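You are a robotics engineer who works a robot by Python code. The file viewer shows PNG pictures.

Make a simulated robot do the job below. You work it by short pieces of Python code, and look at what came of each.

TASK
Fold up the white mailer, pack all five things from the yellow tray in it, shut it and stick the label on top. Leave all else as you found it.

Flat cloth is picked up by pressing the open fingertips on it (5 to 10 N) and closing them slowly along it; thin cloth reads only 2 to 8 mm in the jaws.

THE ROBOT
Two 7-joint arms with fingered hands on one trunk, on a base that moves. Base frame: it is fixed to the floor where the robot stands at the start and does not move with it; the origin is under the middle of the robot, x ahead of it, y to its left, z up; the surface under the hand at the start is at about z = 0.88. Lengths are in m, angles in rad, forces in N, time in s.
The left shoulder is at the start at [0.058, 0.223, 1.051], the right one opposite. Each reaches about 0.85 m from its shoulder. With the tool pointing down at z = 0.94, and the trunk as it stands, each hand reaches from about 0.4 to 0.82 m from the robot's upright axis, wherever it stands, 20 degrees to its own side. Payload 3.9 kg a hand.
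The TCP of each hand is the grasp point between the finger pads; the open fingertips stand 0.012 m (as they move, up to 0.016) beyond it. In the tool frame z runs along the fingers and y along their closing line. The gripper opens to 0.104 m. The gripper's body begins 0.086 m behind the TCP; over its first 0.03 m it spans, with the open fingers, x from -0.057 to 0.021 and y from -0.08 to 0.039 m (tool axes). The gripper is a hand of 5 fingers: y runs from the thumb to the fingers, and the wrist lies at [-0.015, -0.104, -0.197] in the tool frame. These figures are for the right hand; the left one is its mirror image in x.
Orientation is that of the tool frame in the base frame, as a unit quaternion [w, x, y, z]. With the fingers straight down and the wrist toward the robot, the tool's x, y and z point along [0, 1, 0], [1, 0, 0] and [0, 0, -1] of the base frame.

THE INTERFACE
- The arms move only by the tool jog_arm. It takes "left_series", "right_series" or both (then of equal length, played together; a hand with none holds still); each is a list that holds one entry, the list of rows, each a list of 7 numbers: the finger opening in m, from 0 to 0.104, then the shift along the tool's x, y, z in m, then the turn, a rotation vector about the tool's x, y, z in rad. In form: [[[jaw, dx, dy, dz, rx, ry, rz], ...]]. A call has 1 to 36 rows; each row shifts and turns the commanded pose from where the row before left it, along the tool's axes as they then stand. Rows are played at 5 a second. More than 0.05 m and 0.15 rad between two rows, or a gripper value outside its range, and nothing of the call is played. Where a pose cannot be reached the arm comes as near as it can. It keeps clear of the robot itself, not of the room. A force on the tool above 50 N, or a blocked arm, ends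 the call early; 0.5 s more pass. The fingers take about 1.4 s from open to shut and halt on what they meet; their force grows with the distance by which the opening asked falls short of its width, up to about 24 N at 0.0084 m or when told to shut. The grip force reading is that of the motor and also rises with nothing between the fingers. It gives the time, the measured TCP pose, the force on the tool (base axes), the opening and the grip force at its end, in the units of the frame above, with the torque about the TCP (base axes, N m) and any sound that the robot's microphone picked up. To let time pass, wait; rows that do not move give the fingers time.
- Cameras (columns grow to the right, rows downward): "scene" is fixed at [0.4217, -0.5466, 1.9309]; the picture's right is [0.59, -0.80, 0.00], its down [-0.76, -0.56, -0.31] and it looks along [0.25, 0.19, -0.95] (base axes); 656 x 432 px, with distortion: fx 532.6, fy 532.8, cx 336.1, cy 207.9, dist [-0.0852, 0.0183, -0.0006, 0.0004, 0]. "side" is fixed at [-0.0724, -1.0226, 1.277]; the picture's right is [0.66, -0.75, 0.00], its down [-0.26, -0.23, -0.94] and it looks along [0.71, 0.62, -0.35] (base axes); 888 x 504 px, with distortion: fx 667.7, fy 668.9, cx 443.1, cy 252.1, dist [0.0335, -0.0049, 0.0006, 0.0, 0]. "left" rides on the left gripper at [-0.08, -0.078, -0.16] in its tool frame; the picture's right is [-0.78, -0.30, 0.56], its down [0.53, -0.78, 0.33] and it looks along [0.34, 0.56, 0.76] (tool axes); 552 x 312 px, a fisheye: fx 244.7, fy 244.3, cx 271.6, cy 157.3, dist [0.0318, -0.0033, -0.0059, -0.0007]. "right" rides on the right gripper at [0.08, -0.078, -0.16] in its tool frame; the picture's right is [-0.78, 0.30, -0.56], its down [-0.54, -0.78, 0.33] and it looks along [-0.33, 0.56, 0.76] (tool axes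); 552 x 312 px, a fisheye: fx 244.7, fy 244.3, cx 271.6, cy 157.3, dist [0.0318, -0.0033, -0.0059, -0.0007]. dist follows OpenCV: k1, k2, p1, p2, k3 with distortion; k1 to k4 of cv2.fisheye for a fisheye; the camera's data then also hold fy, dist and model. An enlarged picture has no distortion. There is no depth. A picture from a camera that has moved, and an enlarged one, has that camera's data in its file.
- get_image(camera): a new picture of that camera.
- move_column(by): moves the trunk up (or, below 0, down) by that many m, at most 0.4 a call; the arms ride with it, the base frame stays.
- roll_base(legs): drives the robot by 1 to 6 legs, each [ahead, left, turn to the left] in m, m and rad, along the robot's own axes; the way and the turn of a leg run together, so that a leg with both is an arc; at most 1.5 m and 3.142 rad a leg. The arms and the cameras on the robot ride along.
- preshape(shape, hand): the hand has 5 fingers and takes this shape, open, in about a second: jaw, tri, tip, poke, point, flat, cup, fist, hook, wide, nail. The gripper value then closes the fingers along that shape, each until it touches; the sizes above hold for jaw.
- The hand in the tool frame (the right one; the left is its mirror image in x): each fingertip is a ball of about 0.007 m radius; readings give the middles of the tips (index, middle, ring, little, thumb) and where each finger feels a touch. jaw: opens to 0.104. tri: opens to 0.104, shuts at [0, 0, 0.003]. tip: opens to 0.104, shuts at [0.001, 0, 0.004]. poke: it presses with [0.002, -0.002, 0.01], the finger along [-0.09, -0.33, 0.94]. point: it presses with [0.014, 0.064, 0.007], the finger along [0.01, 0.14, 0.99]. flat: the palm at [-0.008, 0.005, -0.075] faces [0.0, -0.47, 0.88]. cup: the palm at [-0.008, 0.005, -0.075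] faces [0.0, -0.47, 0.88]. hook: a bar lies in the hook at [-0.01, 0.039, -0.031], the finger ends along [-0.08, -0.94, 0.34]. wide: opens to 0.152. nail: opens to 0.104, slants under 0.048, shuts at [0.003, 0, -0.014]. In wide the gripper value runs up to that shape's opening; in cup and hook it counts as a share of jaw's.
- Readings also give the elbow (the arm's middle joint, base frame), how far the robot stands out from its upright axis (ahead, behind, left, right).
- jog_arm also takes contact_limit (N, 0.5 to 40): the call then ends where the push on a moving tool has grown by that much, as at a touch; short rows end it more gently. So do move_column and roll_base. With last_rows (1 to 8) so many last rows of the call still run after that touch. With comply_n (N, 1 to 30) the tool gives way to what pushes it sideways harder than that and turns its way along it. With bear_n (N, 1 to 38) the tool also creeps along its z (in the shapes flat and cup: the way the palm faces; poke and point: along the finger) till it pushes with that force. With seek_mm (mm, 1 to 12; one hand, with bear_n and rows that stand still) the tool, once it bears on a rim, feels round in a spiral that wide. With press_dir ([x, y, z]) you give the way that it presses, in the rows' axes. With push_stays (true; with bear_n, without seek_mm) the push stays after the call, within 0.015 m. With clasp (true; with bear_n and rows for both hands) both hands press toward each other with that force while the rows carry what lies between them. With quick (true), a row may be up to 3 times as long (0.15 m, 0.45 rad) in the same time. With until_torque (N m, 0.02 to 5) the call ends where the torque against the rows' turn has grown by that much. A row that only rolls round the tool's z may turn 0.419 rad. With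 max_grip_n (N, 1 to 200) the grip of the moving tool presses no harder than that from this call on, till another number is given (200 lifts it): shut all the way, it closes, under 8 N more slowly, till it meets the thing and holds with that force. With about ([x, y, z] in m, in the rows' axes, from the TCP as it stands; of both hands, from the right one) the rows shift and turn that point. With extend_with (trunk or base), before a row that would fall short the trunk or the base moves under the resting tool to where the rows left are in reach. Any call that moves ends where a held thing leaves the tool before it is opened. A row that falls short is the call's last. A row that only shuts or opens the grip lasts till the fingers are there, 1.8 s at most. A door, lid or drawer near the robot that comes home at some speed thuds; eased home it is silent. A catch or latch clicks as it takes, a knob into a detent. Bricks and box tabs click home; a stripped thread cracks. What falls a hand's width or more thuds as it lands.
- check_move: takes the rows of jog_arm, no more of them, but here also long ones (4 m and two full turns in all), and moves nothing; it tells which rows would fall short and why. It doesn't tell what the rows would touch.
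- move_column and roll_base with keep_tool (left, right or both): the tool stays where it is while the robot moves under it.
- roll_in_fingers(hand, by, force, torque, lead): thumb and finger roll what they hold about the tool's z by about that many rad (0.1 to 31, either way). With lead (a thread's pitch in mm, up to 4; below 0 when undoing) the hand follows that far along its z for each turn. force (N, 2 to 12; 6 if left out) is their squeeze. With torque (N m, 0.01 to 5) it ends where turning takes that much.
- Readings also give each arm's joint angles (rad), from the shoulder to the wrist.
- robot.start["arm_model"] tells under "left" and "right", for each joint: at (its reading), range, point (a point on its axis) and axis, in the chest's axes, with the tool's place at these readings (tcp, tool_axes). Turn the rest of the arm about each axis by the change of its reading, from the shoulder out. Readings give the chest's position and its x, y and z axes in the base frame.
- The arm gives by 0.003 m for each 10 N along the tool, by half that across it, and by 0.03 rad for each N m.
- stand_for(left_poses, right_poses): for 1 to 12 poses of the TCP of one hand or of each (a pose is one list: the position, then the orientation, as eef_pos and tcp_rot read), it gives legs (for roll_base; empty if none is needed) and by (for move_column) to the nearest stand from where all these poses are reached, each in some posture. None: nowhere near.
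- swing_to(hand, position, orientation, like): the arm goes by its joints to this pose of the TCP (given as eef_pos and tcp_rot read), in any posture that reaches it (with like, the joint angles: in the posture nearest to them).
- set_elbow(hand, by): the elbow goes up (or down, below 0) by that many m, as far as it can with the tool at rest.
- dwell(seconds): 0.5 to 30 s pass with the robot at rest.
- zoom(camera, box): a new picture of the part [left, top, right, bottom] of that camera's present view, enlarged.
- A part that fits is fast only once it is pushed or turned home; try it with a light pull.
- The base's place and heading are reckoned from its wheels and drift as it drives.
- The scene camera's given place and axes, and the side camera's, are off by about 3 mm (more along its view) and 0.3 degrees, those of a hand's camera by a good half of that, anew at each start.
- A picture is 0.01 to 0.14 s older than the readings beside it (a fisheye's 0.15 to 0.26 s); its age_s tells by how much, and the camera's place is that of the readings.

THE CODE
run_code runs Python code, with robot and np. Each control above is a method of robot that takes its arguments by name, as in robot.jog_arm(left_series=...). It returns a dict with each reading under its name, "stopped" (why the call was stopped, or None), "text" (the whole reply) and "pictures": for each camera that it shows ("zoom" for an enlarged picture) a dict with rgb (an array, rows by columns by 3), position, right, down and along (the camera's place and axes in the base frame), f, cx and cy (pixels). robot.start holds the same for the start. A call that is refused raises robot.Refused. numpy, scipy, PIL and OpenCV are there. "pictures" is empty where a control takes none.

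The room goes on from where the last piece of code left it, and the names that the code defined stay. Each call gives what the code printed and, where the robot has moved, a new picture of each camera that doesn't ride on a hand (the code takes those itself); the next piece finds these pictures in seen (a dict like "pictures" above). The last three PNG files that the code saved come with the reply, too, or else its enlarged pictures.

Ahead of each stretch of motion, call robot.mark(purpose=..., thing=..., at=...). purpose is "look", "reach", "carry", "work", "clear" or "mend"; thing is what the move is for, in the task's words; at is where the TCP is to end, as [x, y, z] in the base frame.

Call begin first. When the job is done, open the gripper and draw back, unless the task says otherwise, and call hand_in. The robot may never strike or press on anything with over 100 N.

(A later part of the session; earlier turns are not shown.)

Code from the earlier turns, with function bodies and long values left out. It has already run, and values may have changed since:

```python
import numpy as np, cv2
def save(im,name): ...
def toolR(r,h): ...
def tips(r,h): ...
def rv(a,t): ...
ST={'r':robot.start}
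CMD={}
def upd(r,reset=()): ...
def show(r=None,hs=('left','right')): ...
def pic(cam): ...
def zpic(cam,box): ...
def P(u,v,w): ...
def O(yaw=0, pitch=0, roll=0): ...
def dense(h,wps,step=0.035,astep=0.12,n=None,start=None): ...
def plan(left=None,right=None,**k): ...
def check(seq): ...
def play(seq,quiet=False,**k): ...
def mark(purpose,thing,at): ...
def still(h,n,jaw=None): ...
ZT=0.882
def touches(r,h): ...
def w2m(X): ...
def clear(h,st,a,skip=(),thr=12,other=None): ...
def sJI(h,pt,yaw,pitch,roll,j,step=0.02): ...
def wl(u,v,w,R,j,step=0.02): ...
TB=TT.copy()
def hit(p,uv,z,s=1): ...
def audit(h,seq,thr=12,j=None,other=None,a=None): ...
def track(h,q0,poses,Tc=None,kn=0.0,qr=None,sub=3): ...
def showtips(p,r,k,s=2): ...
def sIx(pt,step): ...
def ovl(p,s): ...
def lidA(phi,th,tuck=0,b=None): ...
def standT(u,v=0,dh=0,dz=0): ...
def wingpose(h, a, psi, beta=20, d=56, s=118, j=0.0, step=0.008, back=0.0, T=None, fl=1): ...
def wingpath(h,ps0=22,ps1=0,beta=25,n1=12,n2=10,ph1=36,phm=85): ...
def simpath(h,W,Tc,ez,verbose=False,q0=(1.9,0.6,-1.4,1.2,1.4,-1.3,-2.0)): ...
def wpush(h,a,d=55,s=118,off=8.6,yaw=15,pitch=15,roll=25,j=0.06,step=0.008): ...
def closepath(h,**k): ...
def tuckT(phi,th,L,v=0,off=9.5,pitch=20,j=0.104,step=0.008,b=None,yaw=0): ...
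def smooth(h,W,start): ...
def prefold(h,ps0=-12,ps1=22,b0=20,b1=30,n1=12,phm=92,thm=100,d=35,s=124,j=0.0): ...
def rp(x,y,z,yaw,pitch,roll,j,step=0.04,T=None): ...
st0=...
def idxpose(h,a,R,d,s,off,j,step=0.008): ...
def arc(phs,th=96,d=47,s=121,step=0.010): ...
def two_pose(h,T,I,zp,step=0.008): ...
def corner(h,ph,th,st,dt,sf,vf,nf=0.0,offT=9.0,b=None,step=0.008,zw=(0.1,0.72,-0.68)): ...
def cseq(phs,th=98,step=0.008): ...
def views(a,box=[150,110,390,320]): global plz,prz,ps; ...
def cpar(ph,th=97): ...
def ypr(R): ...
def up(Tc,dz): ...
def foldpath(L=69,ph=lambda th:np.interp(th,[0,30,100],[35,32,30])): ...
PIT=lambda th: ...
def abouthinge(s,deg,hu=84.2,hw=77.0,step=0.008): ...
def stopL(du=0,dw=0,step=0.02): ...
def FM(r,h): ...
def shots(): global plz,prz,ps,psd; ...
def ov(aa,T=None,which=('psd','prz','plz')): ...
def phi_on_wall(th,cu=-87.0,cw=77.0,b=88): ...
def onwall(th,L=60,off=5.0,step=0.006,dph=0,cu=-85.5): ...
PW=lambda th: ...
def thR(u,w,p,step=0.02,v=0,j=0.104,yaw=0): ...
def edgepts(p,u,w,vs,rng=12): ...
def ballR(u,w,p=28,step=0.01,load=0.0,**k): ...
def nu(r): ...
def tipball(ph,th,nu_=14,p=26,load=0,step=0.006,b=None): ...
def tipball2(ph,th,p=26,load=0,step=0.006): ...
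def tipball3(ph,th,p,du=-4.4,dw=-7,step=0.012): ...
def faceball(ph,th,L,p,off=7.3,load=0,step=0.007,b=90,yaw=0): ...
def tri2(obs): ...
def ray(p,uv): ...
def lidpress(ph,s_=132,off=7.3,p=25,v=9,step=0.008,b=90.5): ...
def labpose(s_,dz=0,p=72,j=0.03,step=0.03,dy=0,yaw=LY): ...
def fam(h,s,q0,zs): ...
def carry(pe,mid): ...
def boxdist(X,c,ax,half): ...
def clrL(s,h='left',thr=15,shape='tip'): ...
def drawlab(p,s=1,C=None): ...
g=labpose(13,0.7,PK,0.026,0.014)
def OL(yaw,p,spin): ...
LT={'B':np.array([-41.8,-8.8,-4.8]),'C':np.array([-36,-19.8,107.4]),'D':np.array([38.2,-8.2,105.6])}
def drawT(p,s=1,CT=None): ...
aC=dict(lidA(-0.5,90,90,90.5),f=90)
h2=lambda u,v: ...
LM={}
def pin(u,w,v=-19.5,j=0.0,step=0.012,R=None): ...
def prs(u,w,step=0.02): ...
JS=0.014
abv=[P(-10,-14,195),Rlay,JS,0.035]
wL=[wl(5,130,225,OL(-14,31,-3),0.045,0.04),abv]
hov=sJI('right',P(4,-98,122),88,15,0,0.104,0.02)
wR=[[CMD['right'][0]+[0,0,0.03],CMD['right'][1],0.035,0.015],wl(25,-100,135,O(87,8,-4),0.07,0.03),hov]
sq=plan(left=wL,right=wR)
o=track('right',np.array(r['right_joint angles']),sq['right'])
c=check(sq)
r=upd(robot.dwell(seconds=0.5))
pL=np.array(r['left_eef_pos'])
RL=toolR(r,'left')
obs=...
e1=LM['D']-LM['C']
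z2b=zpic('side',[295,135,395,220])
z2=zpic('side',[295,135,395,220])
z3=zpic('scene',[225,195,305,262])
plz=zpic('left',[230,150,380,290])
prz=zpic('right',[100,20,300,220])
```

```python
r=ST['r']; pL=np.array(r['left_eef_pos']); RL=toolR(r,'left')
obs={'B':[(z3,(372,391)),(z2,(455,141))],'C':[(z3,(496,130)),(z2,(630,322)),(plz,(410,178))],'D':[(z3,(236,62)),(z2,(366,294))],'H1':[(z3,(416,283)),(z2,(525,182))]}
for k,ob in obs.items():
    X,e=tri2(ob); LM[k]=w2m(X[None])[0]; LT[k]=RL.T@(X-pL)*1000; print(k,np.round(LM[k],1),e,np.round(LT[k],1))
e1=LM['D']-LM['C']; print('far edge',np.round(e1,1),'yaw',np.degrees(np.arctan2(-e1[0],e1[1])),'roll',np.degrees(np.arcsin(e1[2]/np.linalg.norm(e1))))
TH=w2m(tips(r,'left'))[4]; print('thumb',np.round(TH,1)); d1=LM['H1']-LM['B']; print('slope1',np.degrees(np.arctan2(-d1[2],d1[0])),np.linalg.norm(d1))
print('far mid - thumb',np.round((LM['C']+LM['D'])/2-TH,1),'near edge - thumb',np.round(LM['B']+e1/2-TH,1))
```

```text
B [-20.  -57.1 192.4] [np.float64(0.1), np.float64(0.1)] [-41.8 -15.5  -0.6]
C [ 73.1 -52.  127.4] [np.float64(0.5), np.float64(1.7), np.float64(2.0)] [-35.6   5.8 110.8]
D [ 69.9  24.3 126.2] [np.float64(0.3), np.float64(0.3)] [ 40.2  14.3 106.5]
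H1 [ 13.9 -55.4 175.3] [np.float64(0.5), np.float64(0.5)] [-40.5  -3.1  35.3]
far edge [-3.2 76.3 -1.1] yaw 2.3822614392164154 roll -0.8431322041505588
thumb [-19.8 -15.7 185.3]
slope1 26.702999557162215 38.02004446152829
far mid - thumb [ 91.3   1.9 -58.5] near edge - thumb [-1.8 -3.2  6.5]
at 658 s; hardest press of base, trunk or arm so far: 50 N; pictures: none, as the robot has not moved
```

```python
Rl2=TB[:3,:3]@rv([0,0,1],np.radians(-3.2))@rv([1,0,0],np.radians(0.8))@TB[:3,:3].T@CMD['left'][1]
THT=np.array(r['left_fingertips'][4]); offL=CMD['left'][0]-pL
def thL(u,w,v=-16,step=0.012,R=None,j=None):
    R=Rl2 if R is None else R
    return [P(u,v,w)-R@THT+offL,R,JS if j is None else j,step]
wL=[thL(-33,146,step=0.02),thL(-35,135.5,step=0.008),thL(-43.5,116),thL(-49,93,step=0.009)]
sq=plan(left=wL)
print(np.round(offL*1000,1),clear('left',wL[-1],aC,thr=15,other=CMD['right']))
o=track('left',np.array(r['left_joint angles']),sq['left']); print(np.round(o[-1][0],2),np.round(o[-1][1],3),o[-1][2])
def padR(u,w,v=-28,step=0.02): return sJI('right',P(u,v,w),88,15,0,0.104,step)
sR=plan(right=[padR(4,106,-50,0.03),padR(4,96,-28,0.02),padR(4,86,-27,0.008)])
print(audit('right',sR,thr=10,a=aC,other=wL[-1]))
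c=check({'left':sq['left']+[sq['left'][-1]]*len(sR['right']),'right':[CMD['right']]*len(sq['left'])+sR['right']})
if 'every row' in c['text']:
    mark('mend','label',wL[-1][0])
    sq['left']+=[sq['left'][-1]]
    r=play(sq); print(r['left_elbow'],touches(r,'left'))
    plz=zpic('left',[220,130,400,300]); ps=zpic('scene',[170,170,350,330]); prz=zpic('right',[170,40,330,200])
    save(plz['rgb'],'a.png'); save(ps['rgb'],'b.png'); save(prz['rgb'],'c.png')
```

```text
[ 2.1  0.2 -2.1] [('thumb', 'f', 6), ('thumb', 'lid', 7), ('thumb', 'tuck', 8)]
[ 1.58  0.29 -1.44  2.21  0.03 -1.94  1.57] [ 0.274 -0.07   1.002] 7.850462293418876e-17
{('thumb', 'or'): (7, 3), ('fing', 'lid'): (0, 4)}
13 rows; every row is in reach
left fingertips at the last pose, as now bent (base frame): [[0.506, -0.313, 0.993], [0.457, -0.319, 1.016], [0.443, -0.306, 1.018], [0.434, -0.297, 1.021], [0.487, -0.322, 0.974]]
right fingertips at the last pose, as now bent (base frame): [[0.54, -0.319, 0.967], [0.555, -0.312, 0.966], [0.571, -0.307, 0.97], [0.588, -0.311, 0.987], [0.577, -0.425, 0.939]]
t 661.7 stopped None
  | left joints allow a turn about the tool's z of: [5.061, 0.0]
  | hardest press of base, trunk or arm so far: 50 N
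  | stops so far: 1
left uvz [-40.2 -13.4 986.5] F [ 0.2 -0.4  1. ] w 0.0132 gf 0.2 tip q [ 1.59  0.29 -1.44  2.22  0.04 -1.95  1.57] cmd-meas [ 1.1 -1.4 -1.8] 0.1
    idx [-27.2 -12.1 993.4] mid [ -76.3   -3.1 1016.4] thumb [-48.1 -15.  974.7] {'left_touch': [None, None, None, None, [-0.0012, -0.0086, 0.0003]]}
[0.2728, -0.0694, 1.0014] {'th': [-46.1, -15.5, 98.4]}
at 662 s; hardest press of base, trunk or arm so far: 50 N; pictures: scene, side, a.png, b.png, c.png
```

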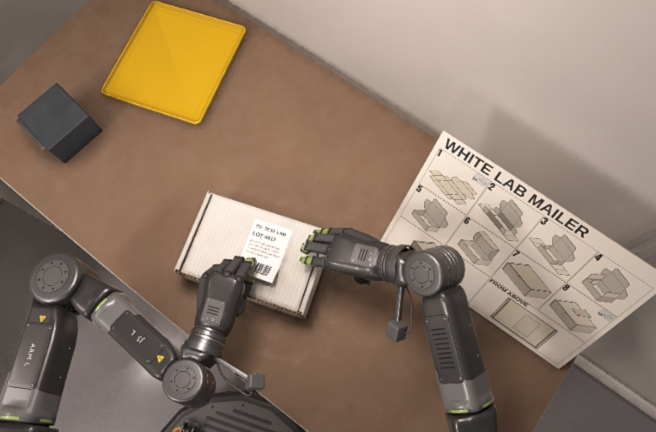

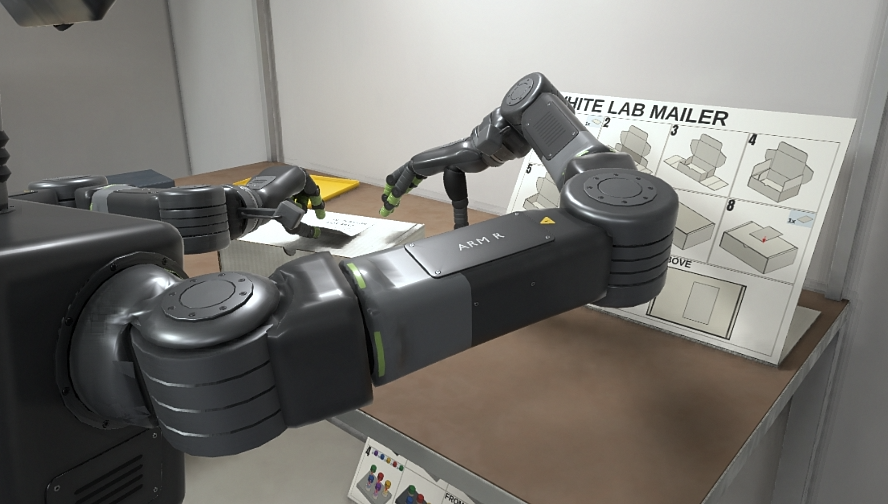

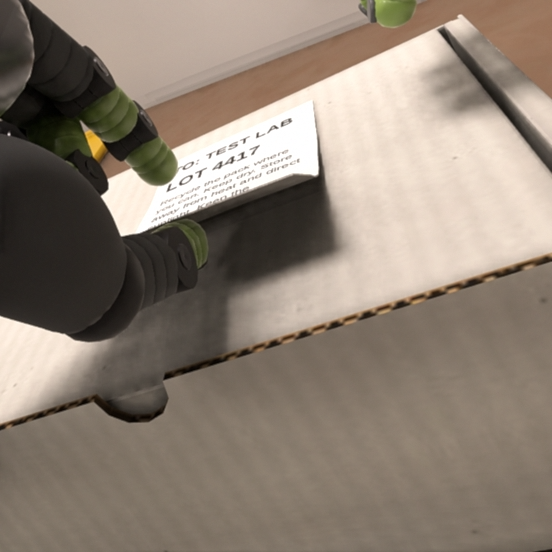

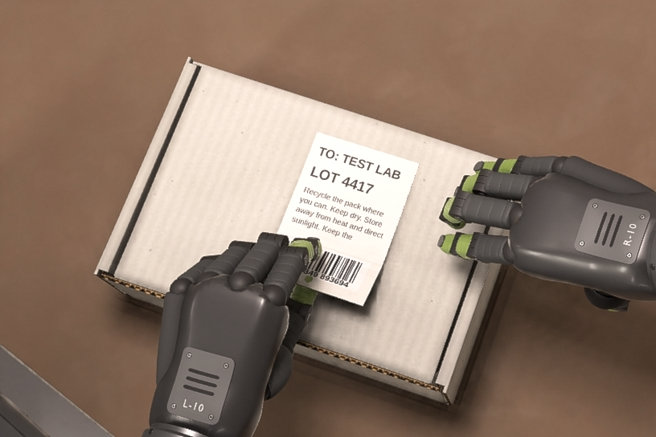

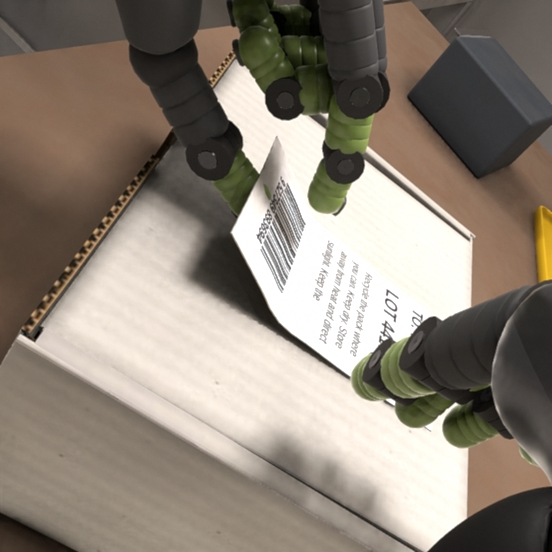

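```python
print([np.round(w2m(hit(ps,uv,ZT+0.078)[None])[0],1) for uv in ((317,132),(419,164))])
PD=[float(x) for x in np.round(sR['right'][-1][1].T@[0,0,-1.],4)]; print(PD)
mark('work','label',sR['right'][-1][0])
r=play(sR,quiet=True)
r=play(still('right',8),bear_n=12,push_stays=True,press_dir=PD); print(touches(r,'right'),FM(r,'right'),touches(r,'left'),FM(r,'left'))
plz=zpic('left',[220,130,400,300]); prz=zpic('right',[170,70,330,230])
save(plz['rgb'],'a.png'); save(prz['rgb'],'c.png')
```

```text
[array([59. , 19.2, 78. ]), array([ 58.4, -57. ,  78. ])]
[0.0, -0.2588, 0.9659]
t 665.8 stopped None
  | right joints allow a turn about the tool's z of: [4.014, -1.396]
  | hardest press of base, trunk or arm so far: 50 N
  | stops so far: 1
right uvz [  6.9 -84.5 951.7] F [-0.3 -2.3 12.4] w 0.0969 gf 0.1 jaw q [ 1.84  0.69 -1.52  1.4   2.35 -1.08 -0.97] cmd-meas [0. 0. 0.] 0.0
    idx [  3.3 -26.5 965.8] mid [ 20.4 -25.6 966.4] thumb [   4.9 -140.   933.5] {'right_touch': [None, [-0.0134, 0.0636, 0.0116], None, None, None]}
{'mid': [22.7, -20.8, 76.9]} [-0.4  -2.57  9.65] {} [ 0.48  0.35 -0.51]
at 666 s; hardest press of base, trunk or arm so far: 50 N; pictures: scene, side, a.png, c.png
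```

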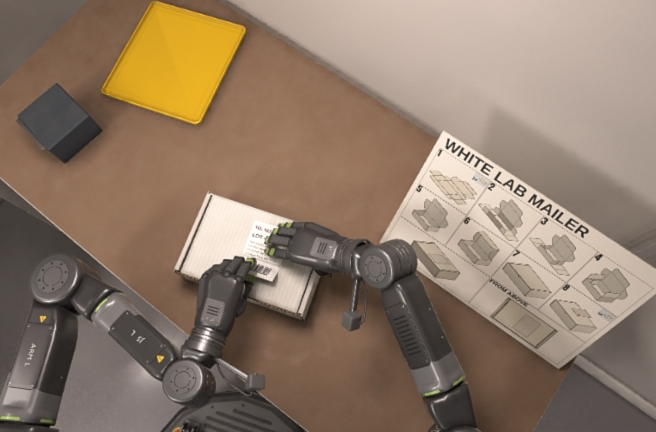

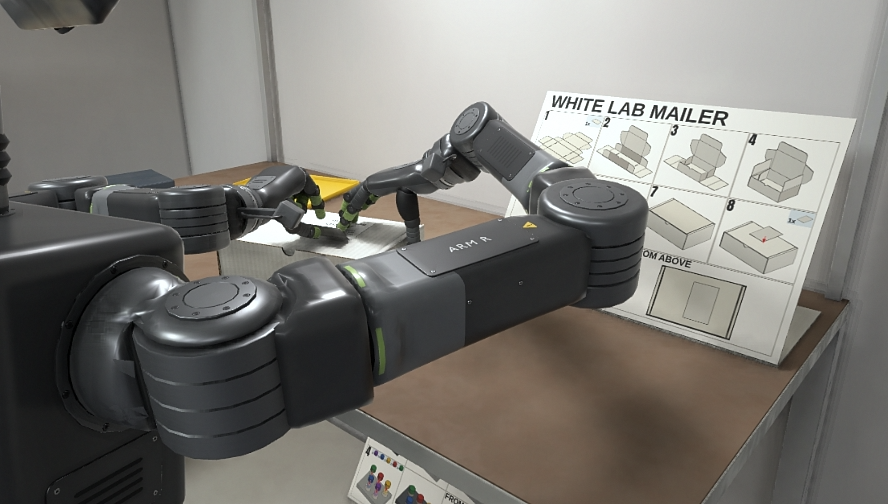

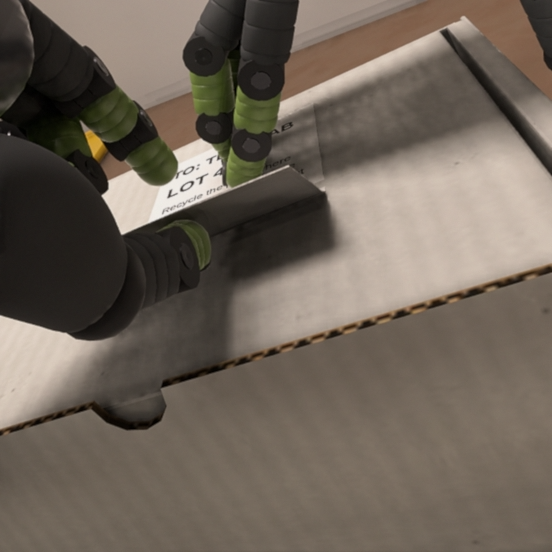

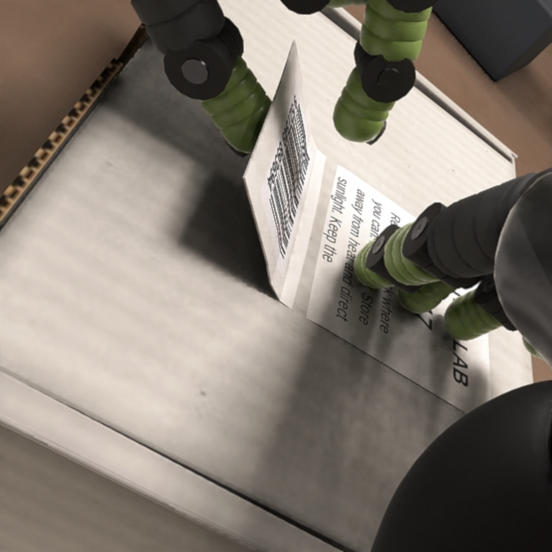

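```python
r=upd(robot.dwell(seconds=0.5)); show(r); print(touches(r,'right'),touches(r,'left'),FM(r,'left'),FM(r,'right'))
z2=zpic('side',[285,195,375,255]); z3=zpic('scene',[230,210,310,295]); prz=zpic('right',[215,70,295,170])
save(z2['rgb'],'a.png'); save(z3['rgb'],'b.png'); save(prz['rgb'],'c.png')
```

```text
t 668.6 stopped None
  | hardest press of base, trunk or arm so far: 50 N
  | stops so far: 1
left uvz [-39.5 -13.  986.5] F [ 0.  -0.2 -0.4] w 0.0127 gf 0.1 tip q [ 1.6   0.29 -1.43  2.22  0.04 -1.95  1.57] cmd-meas [ 0.5 -1.8 -1.8] 0.1
    idx [-26.5 -11.7 993.4] mid [ -75.6   -2.7 1016.4] thumb [-48.3 -14.7 973. ] {}
right uvz [  7.  -83.8 953.1] F [-0.4 -0.1 12.9] w 0.0952 gf 0.0 jaw q [ 1.84  0.69 -1.52  1.4   2.35 -1.07 -0.97] cmd-meas [-0.1 -0.7 -1.4] 0.2
    idx [  3.4 -25.9 967.4] mid [ 20.1 -25.5 967. ] thumb [   5.  -139.2  934.8] {'right_touch': [None, [-0.0141, 0.0626, 0.011], None, None, None]}
{'mid': [23.5, -21.3, 78.7]} {} [ 0.02 -0.05  0.07] [ 0.49  0.7  12.45]
at 669 s; hardest press of base, trunk or arm so far: 50 N; pictures: scene, side, a.png, b.png, c.png
```

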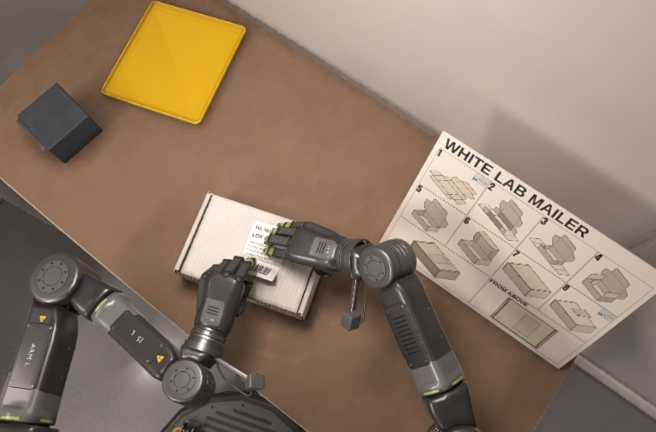

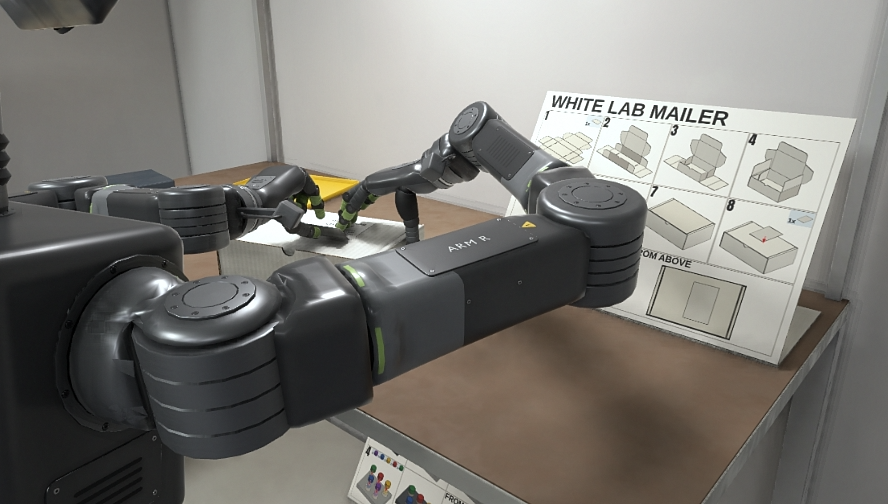

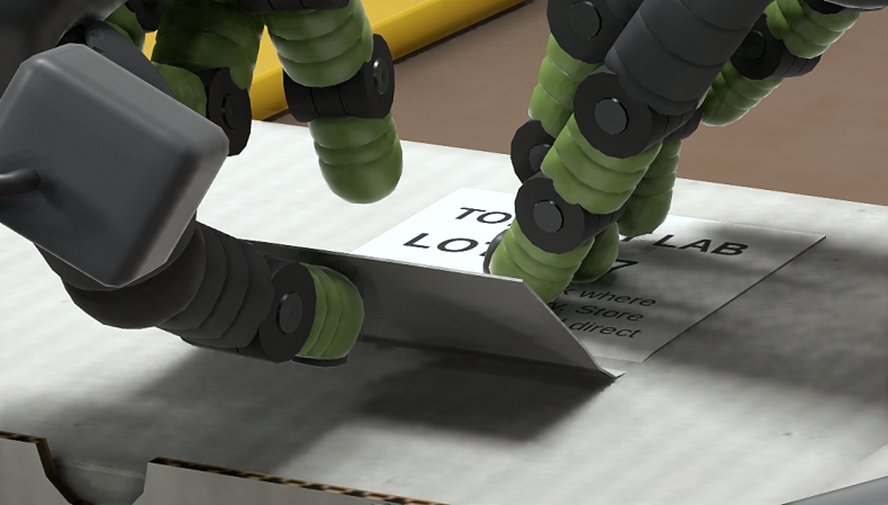

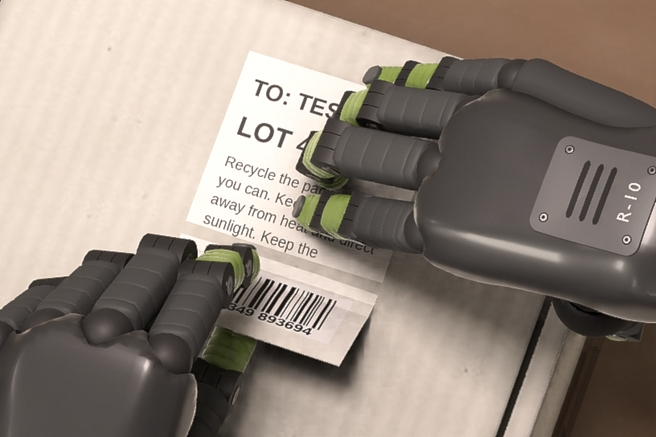

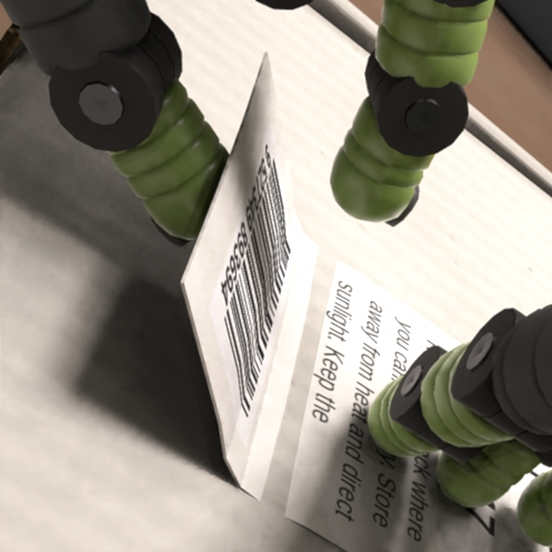

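```python
wL=[thL(-57,93.5,step=0.004),thL(-72,95,step=0.005)]
sq=plan(left=wL); sq['left']+=[sq['left'][-1]]*2
mark('clear','label',wL[-1][0])
r=play(sq,contact_limit=5); print(touches(r,'right'),touches(r,'left'),FM(r,'left'),FM(r,'right'))
z2=zpic('side',[275,195,375,255]); z3=zpic('scene',[230,210,310,295]); prz=zpic('right',[190,70,300,190])
save(z2['rgb'],'a.png'); save(z3['rgb'],'b.png'); save(prz['rgb'],'c.png')
```

```text
t 671.0 stopped None
  | left joints allow a turn about the tool's z of: [1.92, 0.0]
  | hardest press of base, trunk or arm so far: 50 N
  | stops so far: 1
left uvz [-63.2 -13.4 989. ] F [-0.4 -0.6  0.2] w 0.0127 gf 0.0 tip q [ 1.84  0.27 -1.63  2.28  0.25 -1.99  1.86] cmd-meas [ 1.1 -1.4 -2.3] 0.2
    idx [-50.1 -12.2 995.9] mid [ -99.2   -3.  1018.9] thumb [-71.9 -15.1 975.5] {}
{'mid': [24.0, -21.7, 79.5]} {} [ 0.13 -0.15 -0.72] [ 0.9   1.17 12.15]
at 671 s; hardest press of base, trunk or arm so far: 50 N; pictures: scene, side, a.png, b.png, c.png
```

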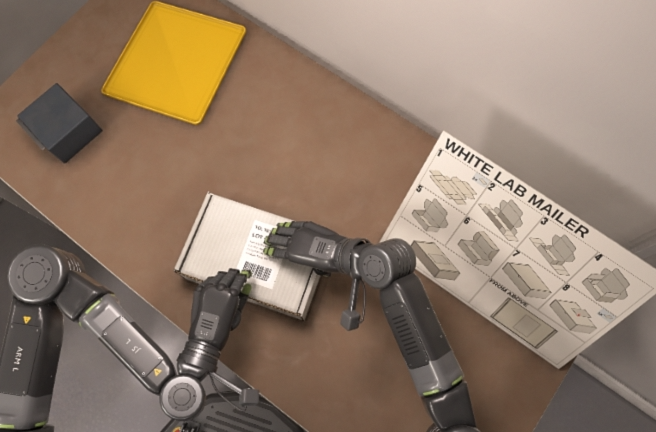

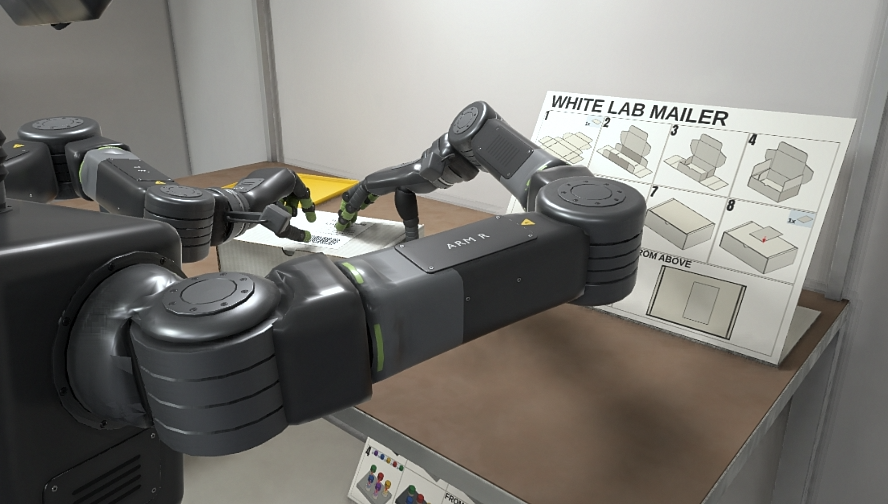

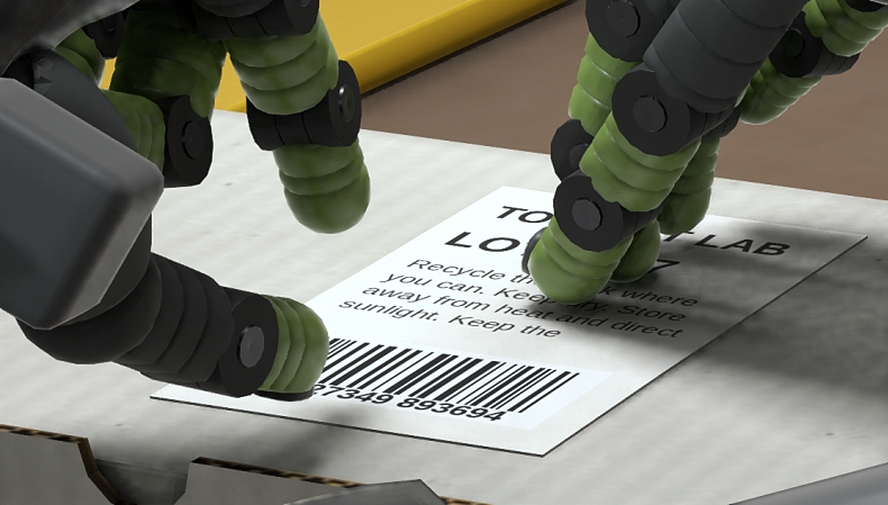

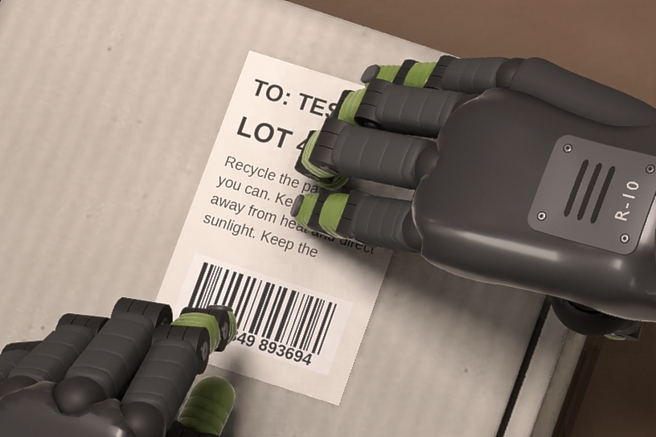

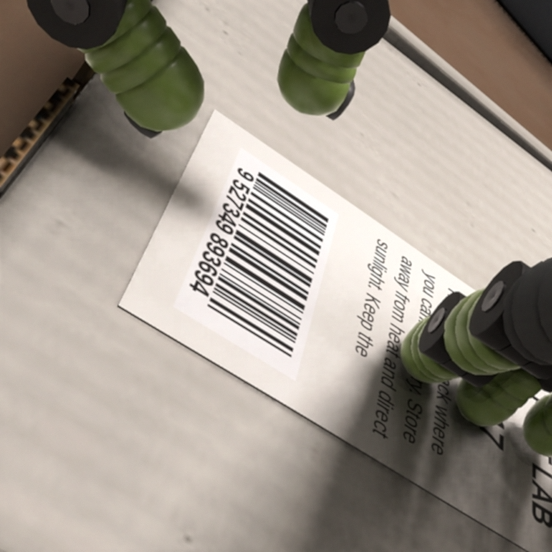

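```python
endL=wl(15,240,220,O(-24,26,0),0.09,0.04)
wL=[wl(-62,0,130,OL(-2,43,-7),0.02,0.025),wl(-50,45,172,OL(-7,37,-5),0.04,0.035),wl(-15,140,205,OL(-16,30,-2),0.07,0.04),endL]
c0=list(CMD['right'])
def dabp(du,dw,step=0.012): return [c0[0]+TB[:3,:3]@np.array([du,0,dw])/1000,c0[1],0.104,step]
def dab(u0,u1,d=0,hold=5):
    s=dense('right',[dabp(u0,11),dabp(u1,11,0.02),dabp(u1,d,0.005)]); return s+[s[-1]]*hold
sL=dense('left',wL); sR=dab(0,22)
n=max(len(sL),len(sR)); sq={'left':sL+[sL[-1]]*(n-len(sL)),'right':sR+[sR[-1]]*(n-len(sR))}
print(len(sL),len(sR),audit('left',sq,thr=12,a=aC,other=CMD['right']))
c=check(sq)
if 'every row' in c['text']:
    mark('work','label',sR[-1][0])
    r=play(sq,quiet=True); print('far',r['stopped'],touches(r,'right'),FM(r,'right'),touches(r,'left'))
    Fz=FM(r,'right')[2]; d=float(np.clip((Fz-12.5)*0.45,-2,2))
    if not r['stopped'] and Fz<22:
        s=dab(22,-15,d); mark('work','label',s[-1][0]); r=play({'right':s},quiet=True); print('mid',r['stopped'],touches(r,'right'),FM(r,'right'))
        Fz=FM(r,'right')[2]; d+=float(np.clip((Fz-12.5)*0.45,-2,2))-0.3
        if not r['stopped'] and Fz<22:
            s=dab(-15,-54,d); mark('work','label',s[-1][0]); r=play({'right':s}); print('near',r['stopped'],touches(r,'right'),FM(r,'right'),d)
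    z2=zpic('side',[265,190,385,265]); z3=zpic('scene',[170,170,350,330]); prz=zpic('right',[150,70,350,270])
    save(z2['rgb'],'a.png'); save(z3['rgb'],'b.png'); save(prz['rgb'],'c.png')
```

```text
9 10 {}
10 rows; every row is in reach
left fingertips at the last pose, as now bent (base frame): [[0.48, -0.06, 1.106], [0.443, -0.048, 1.144], [0.438, -0.031, 1.151], [0.436, -0.019, 1.156], [0.453, -0.057, 1.094]]
right fingertips at the last pose, as now bent (base frame): [[0.56, -0.309, 0.956], [0.576, -0.304, 0.955], [0.591, -0.3, 0.959], [0.609, -0.304, 0.975], [0.597, -0.418, 0.928]]
far None {'mid': [46.6, -19.3, 77.9]} [-0.93 -4.11 13.4 ] {}
mid None {'mid': [8.1, -19.2, 77.7]} [-0.5  -4.34 11.38]
t 681.6 stopped None
  | right joints allow a turn about the tool's z of: [4.014, -2.269]
  | hardest press of base, trunk or arm so far: 50 N
  | stops so far: 1
right uvz [-47.  -83.  950.7] F [ 0.4 -2.7 10.7] w 0.0945 gf 0.2 jaw q [ 1.86  0.81 -1.54  1.66  2.31 -0.98 -0.86] cmd-meas [-0.2 -1.5  0.6] 0.4
    idx [-51.6 -26.6 964.7] mid [-34.1 -23.2 964.6] thumb [ -48.4 -139.5  932.9] {'right_touch': [None, [-0.0139, 0.0644, 0.0115], None, None, None]}
near None {'mid': [-30.7, -18.5, 75.8]} [ 0.05 -3.29  9.76] -0.3989999999999994
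at 682 s; hardest press of base, trunk or arm so far: 50 N; pictures: scene, side, a.png, b.png, c.png
```

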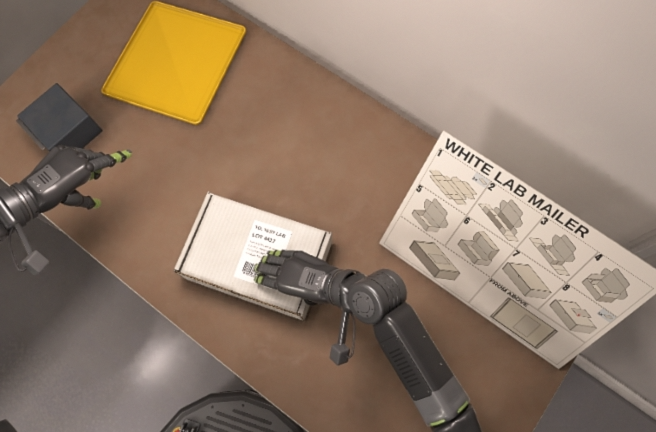

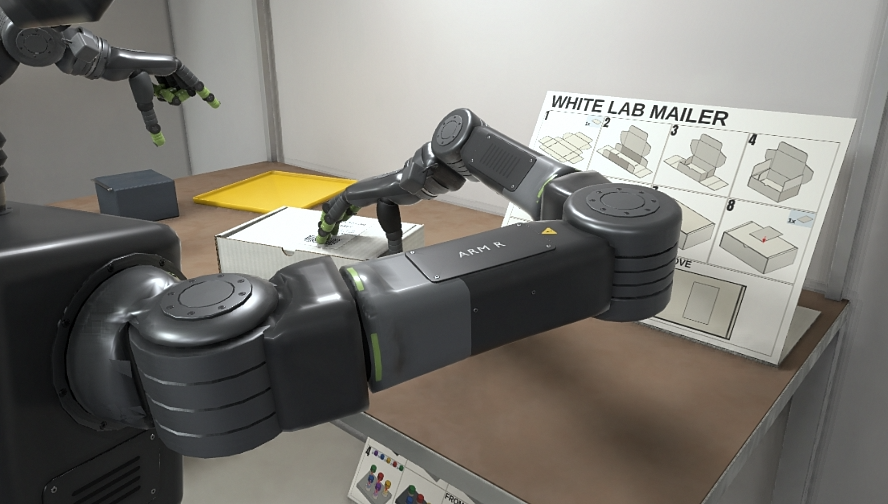

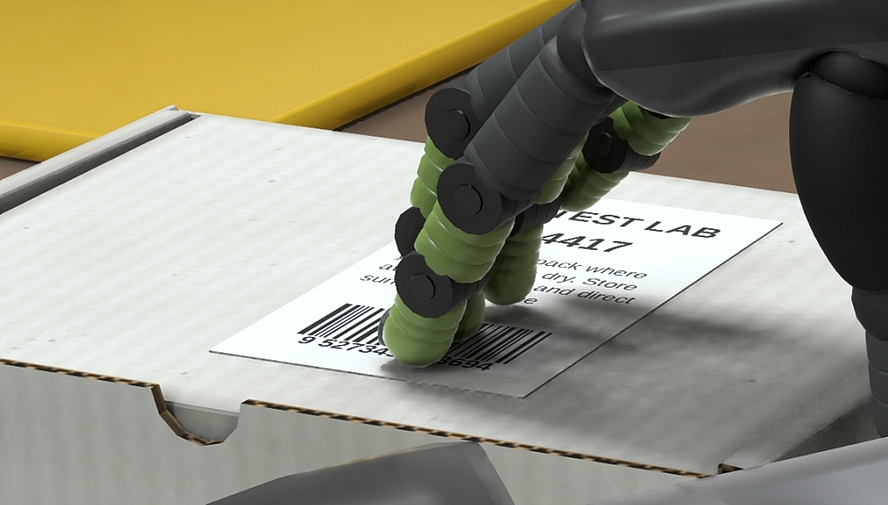

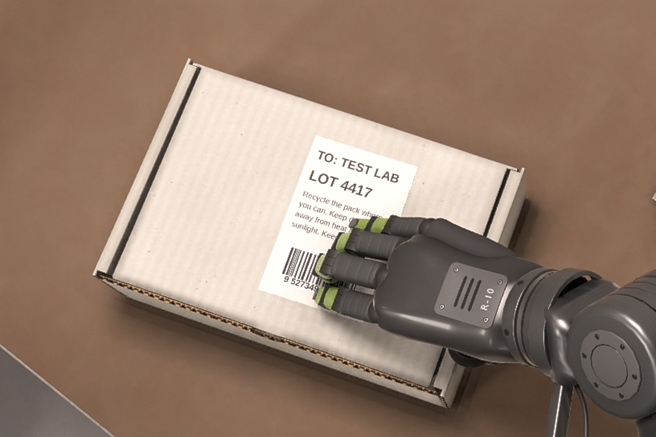

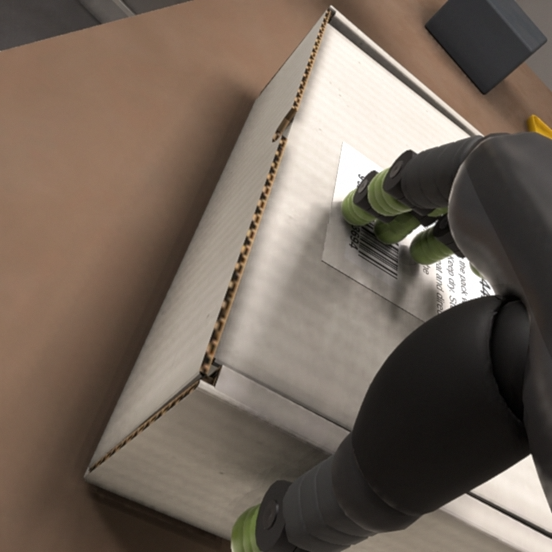

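```python
r=ST['r']
s1={'right':[dabp(-54,-2.6)[:3]]*5}
endR=wl(-50,-235,215,O(55,20,0),0.104,0.04)
wR=[dabp(-54,14,0.012),[dabp(-54,60)[0]+TB[:3,:3]@[0,-0.03,0],c0[1],0.104,0.03],endR]
s2={'right':dense('right',wR,start=s1['right'][-1])}
print(audit('right',s2,thr=25,a=aC,other=CMD['left']))
o=track('right',np.array(r['right_joint angles']),s2['right']); print(r['right_elbow'],[np.round(x[1],2).tolist() for x in o[::2]],np.round(o[-1][0],2),np.round(o[-1][3][5],2))
c=check({'right':s1['right']+s2['right']})
if 'every row' in c['text'] and min(x[1][2] for x in o)>1.0:
    mark('work','label',s1['right'][-1][0])
    r=play(s1,quiet=True); print(touches(r,'right'),FM(r,'right'))
    mark('clear','mailer',endR[0])
    r=play(s2)
    r=upd(robot.dwell(seconds=3))
    z2=zpic('side',[200,180,440,320]); z3=zpic('scene',[170,170,350,330]); prz=pic('right'); plz=pic('left')
    save(z2['rgb'],'a.png'); save(z3['rgb'],'b.png'); save(cv2.resize(np.vstack([prz['rgb'],plz['rgb']]),None,fx=2,fy=2,interpolation=cv2.INTER_CUBIC),'c.png')
```

```text
{('thumb', 'lid'): (19, 1), ('thumb', 'efr'): (9, 0), ('thumb', 'wr'): (17, 0), ('thumb', 'or'): (6, 0), ('thumb', 'ir'): (12, 0), ('fing', 'f'): (24, 0), ('fing', 'lid'): (5, 0), ('fing', 'tuck'): (23, 0)}
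[0.4314, -0.8026, 1.0785] [[0.43, -0.8, 1.08], [0.42, -0.81, 1.1], [0.4, -0.84, 1.11], [0.37, -0.87, 1.12], [0.34, -0.9, 1.12]] [ 2.21  1.18 -1.53  1.74  2.17 -1.05 -0.35] [ 0.52 -0.69  1.25]
14 rows; every row is in reach
right fingertips at the last pose, as now bent (base frame): [[0.565, -0.471, 1.11], [0.582, -0.474, 1.109], [0.597, -0.479, 1.113], [0.609, -0.493, 1.129], [0.539, -0.58, 1.075]]
{'mid': [-30.9, -20.0, 78.0]} [-0.5  -0.4  13.92]
t 687.5 stopped None
  | right joints allow a turn about the tool's z of: [3.665, -2.269]
  | hardest press of base, trunk or arm so far: 50 N
  | stops so far: 1
right uvz [ -47.5 -230.  1094. ] F [0.6 0.8 0. ] w 0.0945 gf 0.1 jaw q [ 2.19  1.15 -1.51  1.74  2.14 -1.08 -0.33] cmd-meas [-2.5 -5.   3. ] 1.9
    idx [ -21.4 -180.3 1109.9] mid [  -6.1 -188.4 1108.5] thumb [ -78.7 -276.4 1074.3] {}
at 691 s; hardest press of base, trunk or arm so far: 50 N; pictures: scene, side, a.png, b.png, c.png
```

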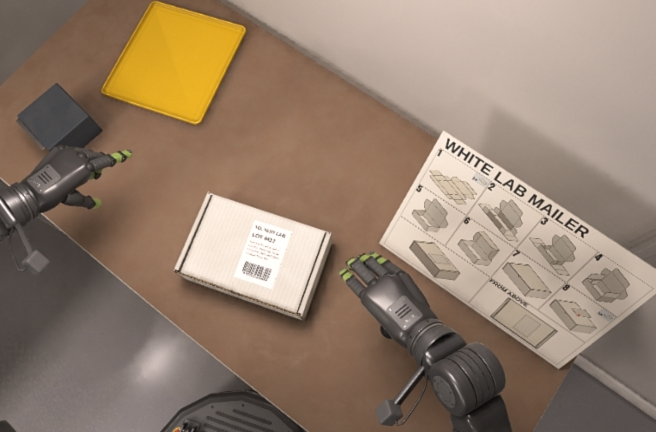

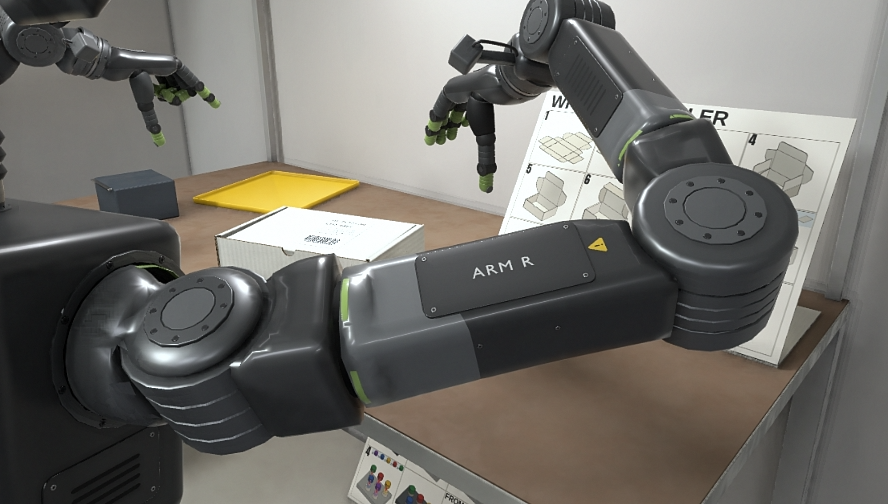

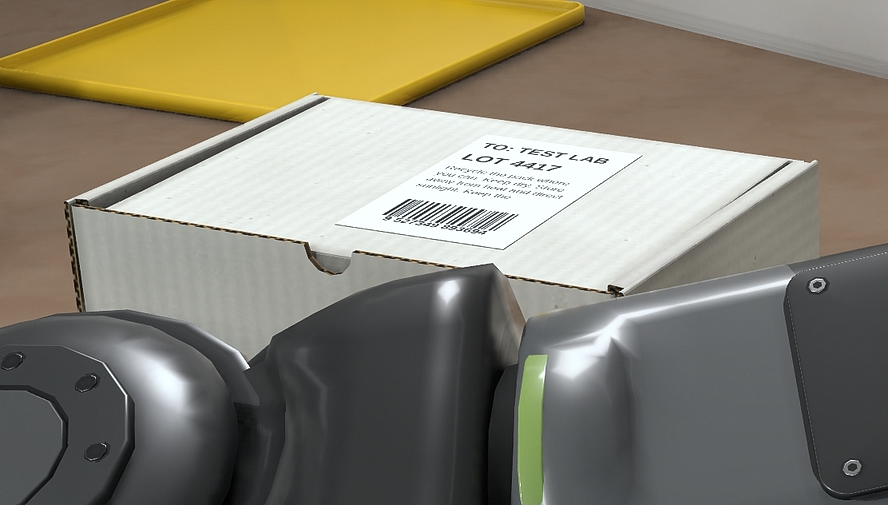

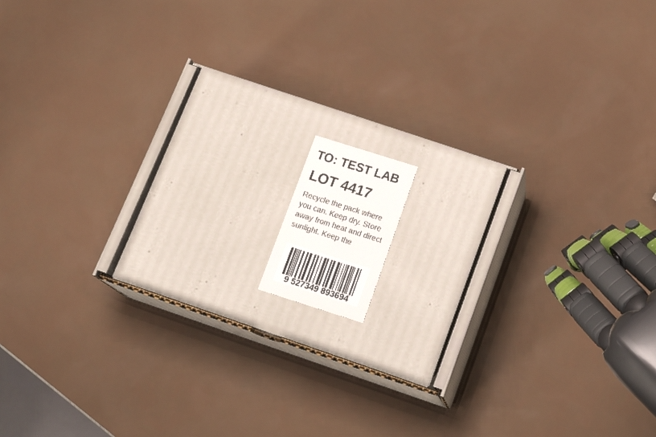

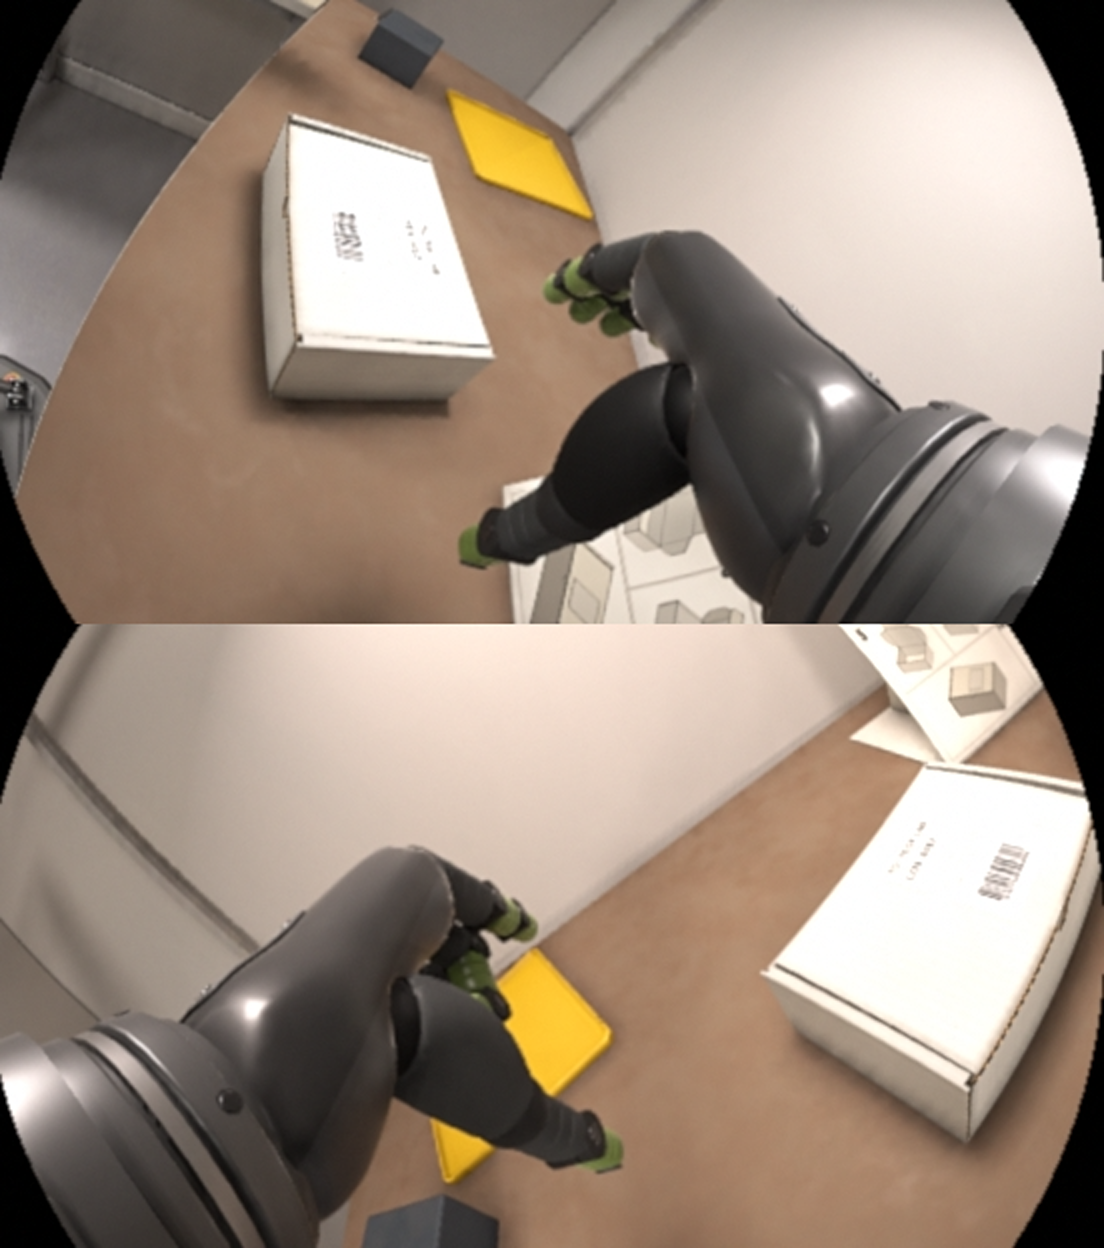

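```python
za=zpic('side',[280,205,380,260])
r=upd(robot.dwell(seconds=10)); print(r['left_touch'],r['right_touch'],r['left_gripper_width'],r['right_gripper_width'],r['hardest press of base, trunk or arm so far'])
zb=zpic('side',[280,205,380,260])
g=lambda p:cv2.GaussianBlur(p['rgb'].astype(np.float32).mean(2),(0,0),1.5)
print('shift px',cv2.phaseCorrelate(g(za),g(zb)),'max diff',np.abs(g(za)-g(zb)).max())
now=robot.get_image(camera='scene')['pictures']['scene']['rgb']; st0=robot.start['pictures']['scene']['rgb']
save(zb['rgb'],'a.png'); save(np.vstack([st0,now]),'b.png'); save(cv2.resize(((st0.astype(float)+now)/2).astype(np.uint8),None,fx=2,fy=2),'c.png')
```

```text
Traceback (most recent call last):
  File "code329", line 3, in <module>
    r=upd(robot.dwell(seconds=10)); print(r['left_touch'],r['right_touch'],r['left_gripper_width'],r['right_gripper_width'],r['hardest press of base, trunk or arm so far'])
                                          ~^^^^^^^^^^^^^^
KeyError: 'left_touch'
at 703 s; hardest press of base, trunk or arm so far: 50 N; pictures: scene, side, 1283_zoom.png
```

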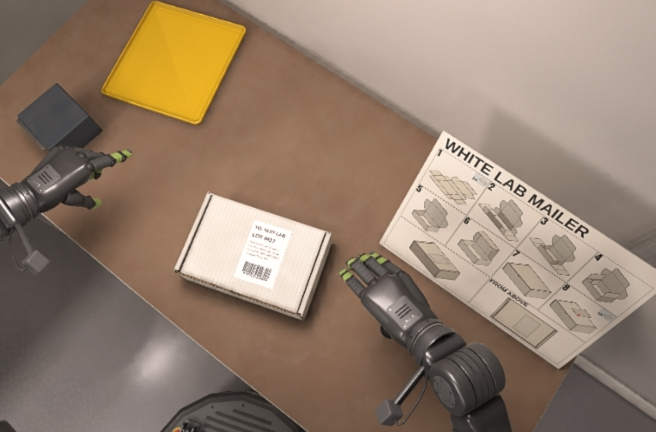

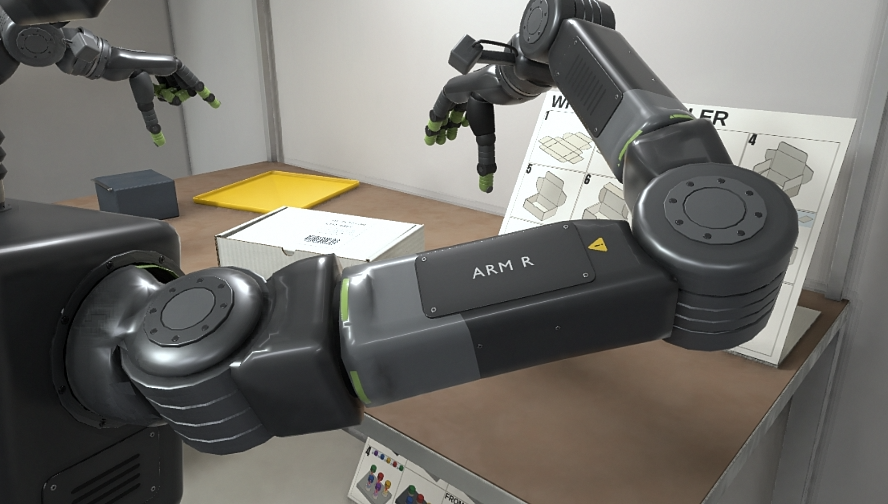

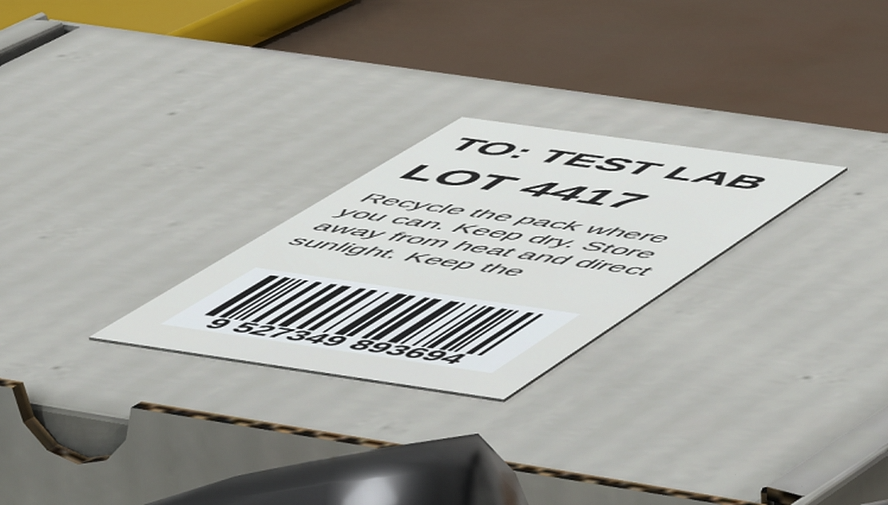

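```python
r=ST['r']; print(r.get('left_touch'),r.get('right_touch'),r['left_gripper_width'],r['right_gripper_width'])
zb=zpic('side',[280,205,380,260])
g=lambda p:cv2.GaussianBlur(p['rgb'].astype(np.float32).mean(2),(0,0),1.5)
print('shift px',cv2.phaseCorrelate(g(za),g(zb)),'max diff',np.abs(g(za)-g(zb)).max())
now=robot.get_image(camera='scene')['pictures']['scene']['rgb']; st0=robot.start['pictures']['scene']['rgb']
save(np.vstack([st0,now]),'b.png'); save(cv2.resize(((st0.astype(float)+now)/2).astype(np.uint8),None,fx=2,fy=2),'c.png')
```

```text
None None 0.0945 0.0945
shift px ((0.0010904396616524537, -0.001011304156747883), 0.9983947586392363) max diff 2.268814
at 705 s; hardest press of base, trunk or arm so far: 50 N; pictures: b.png, c.png
```

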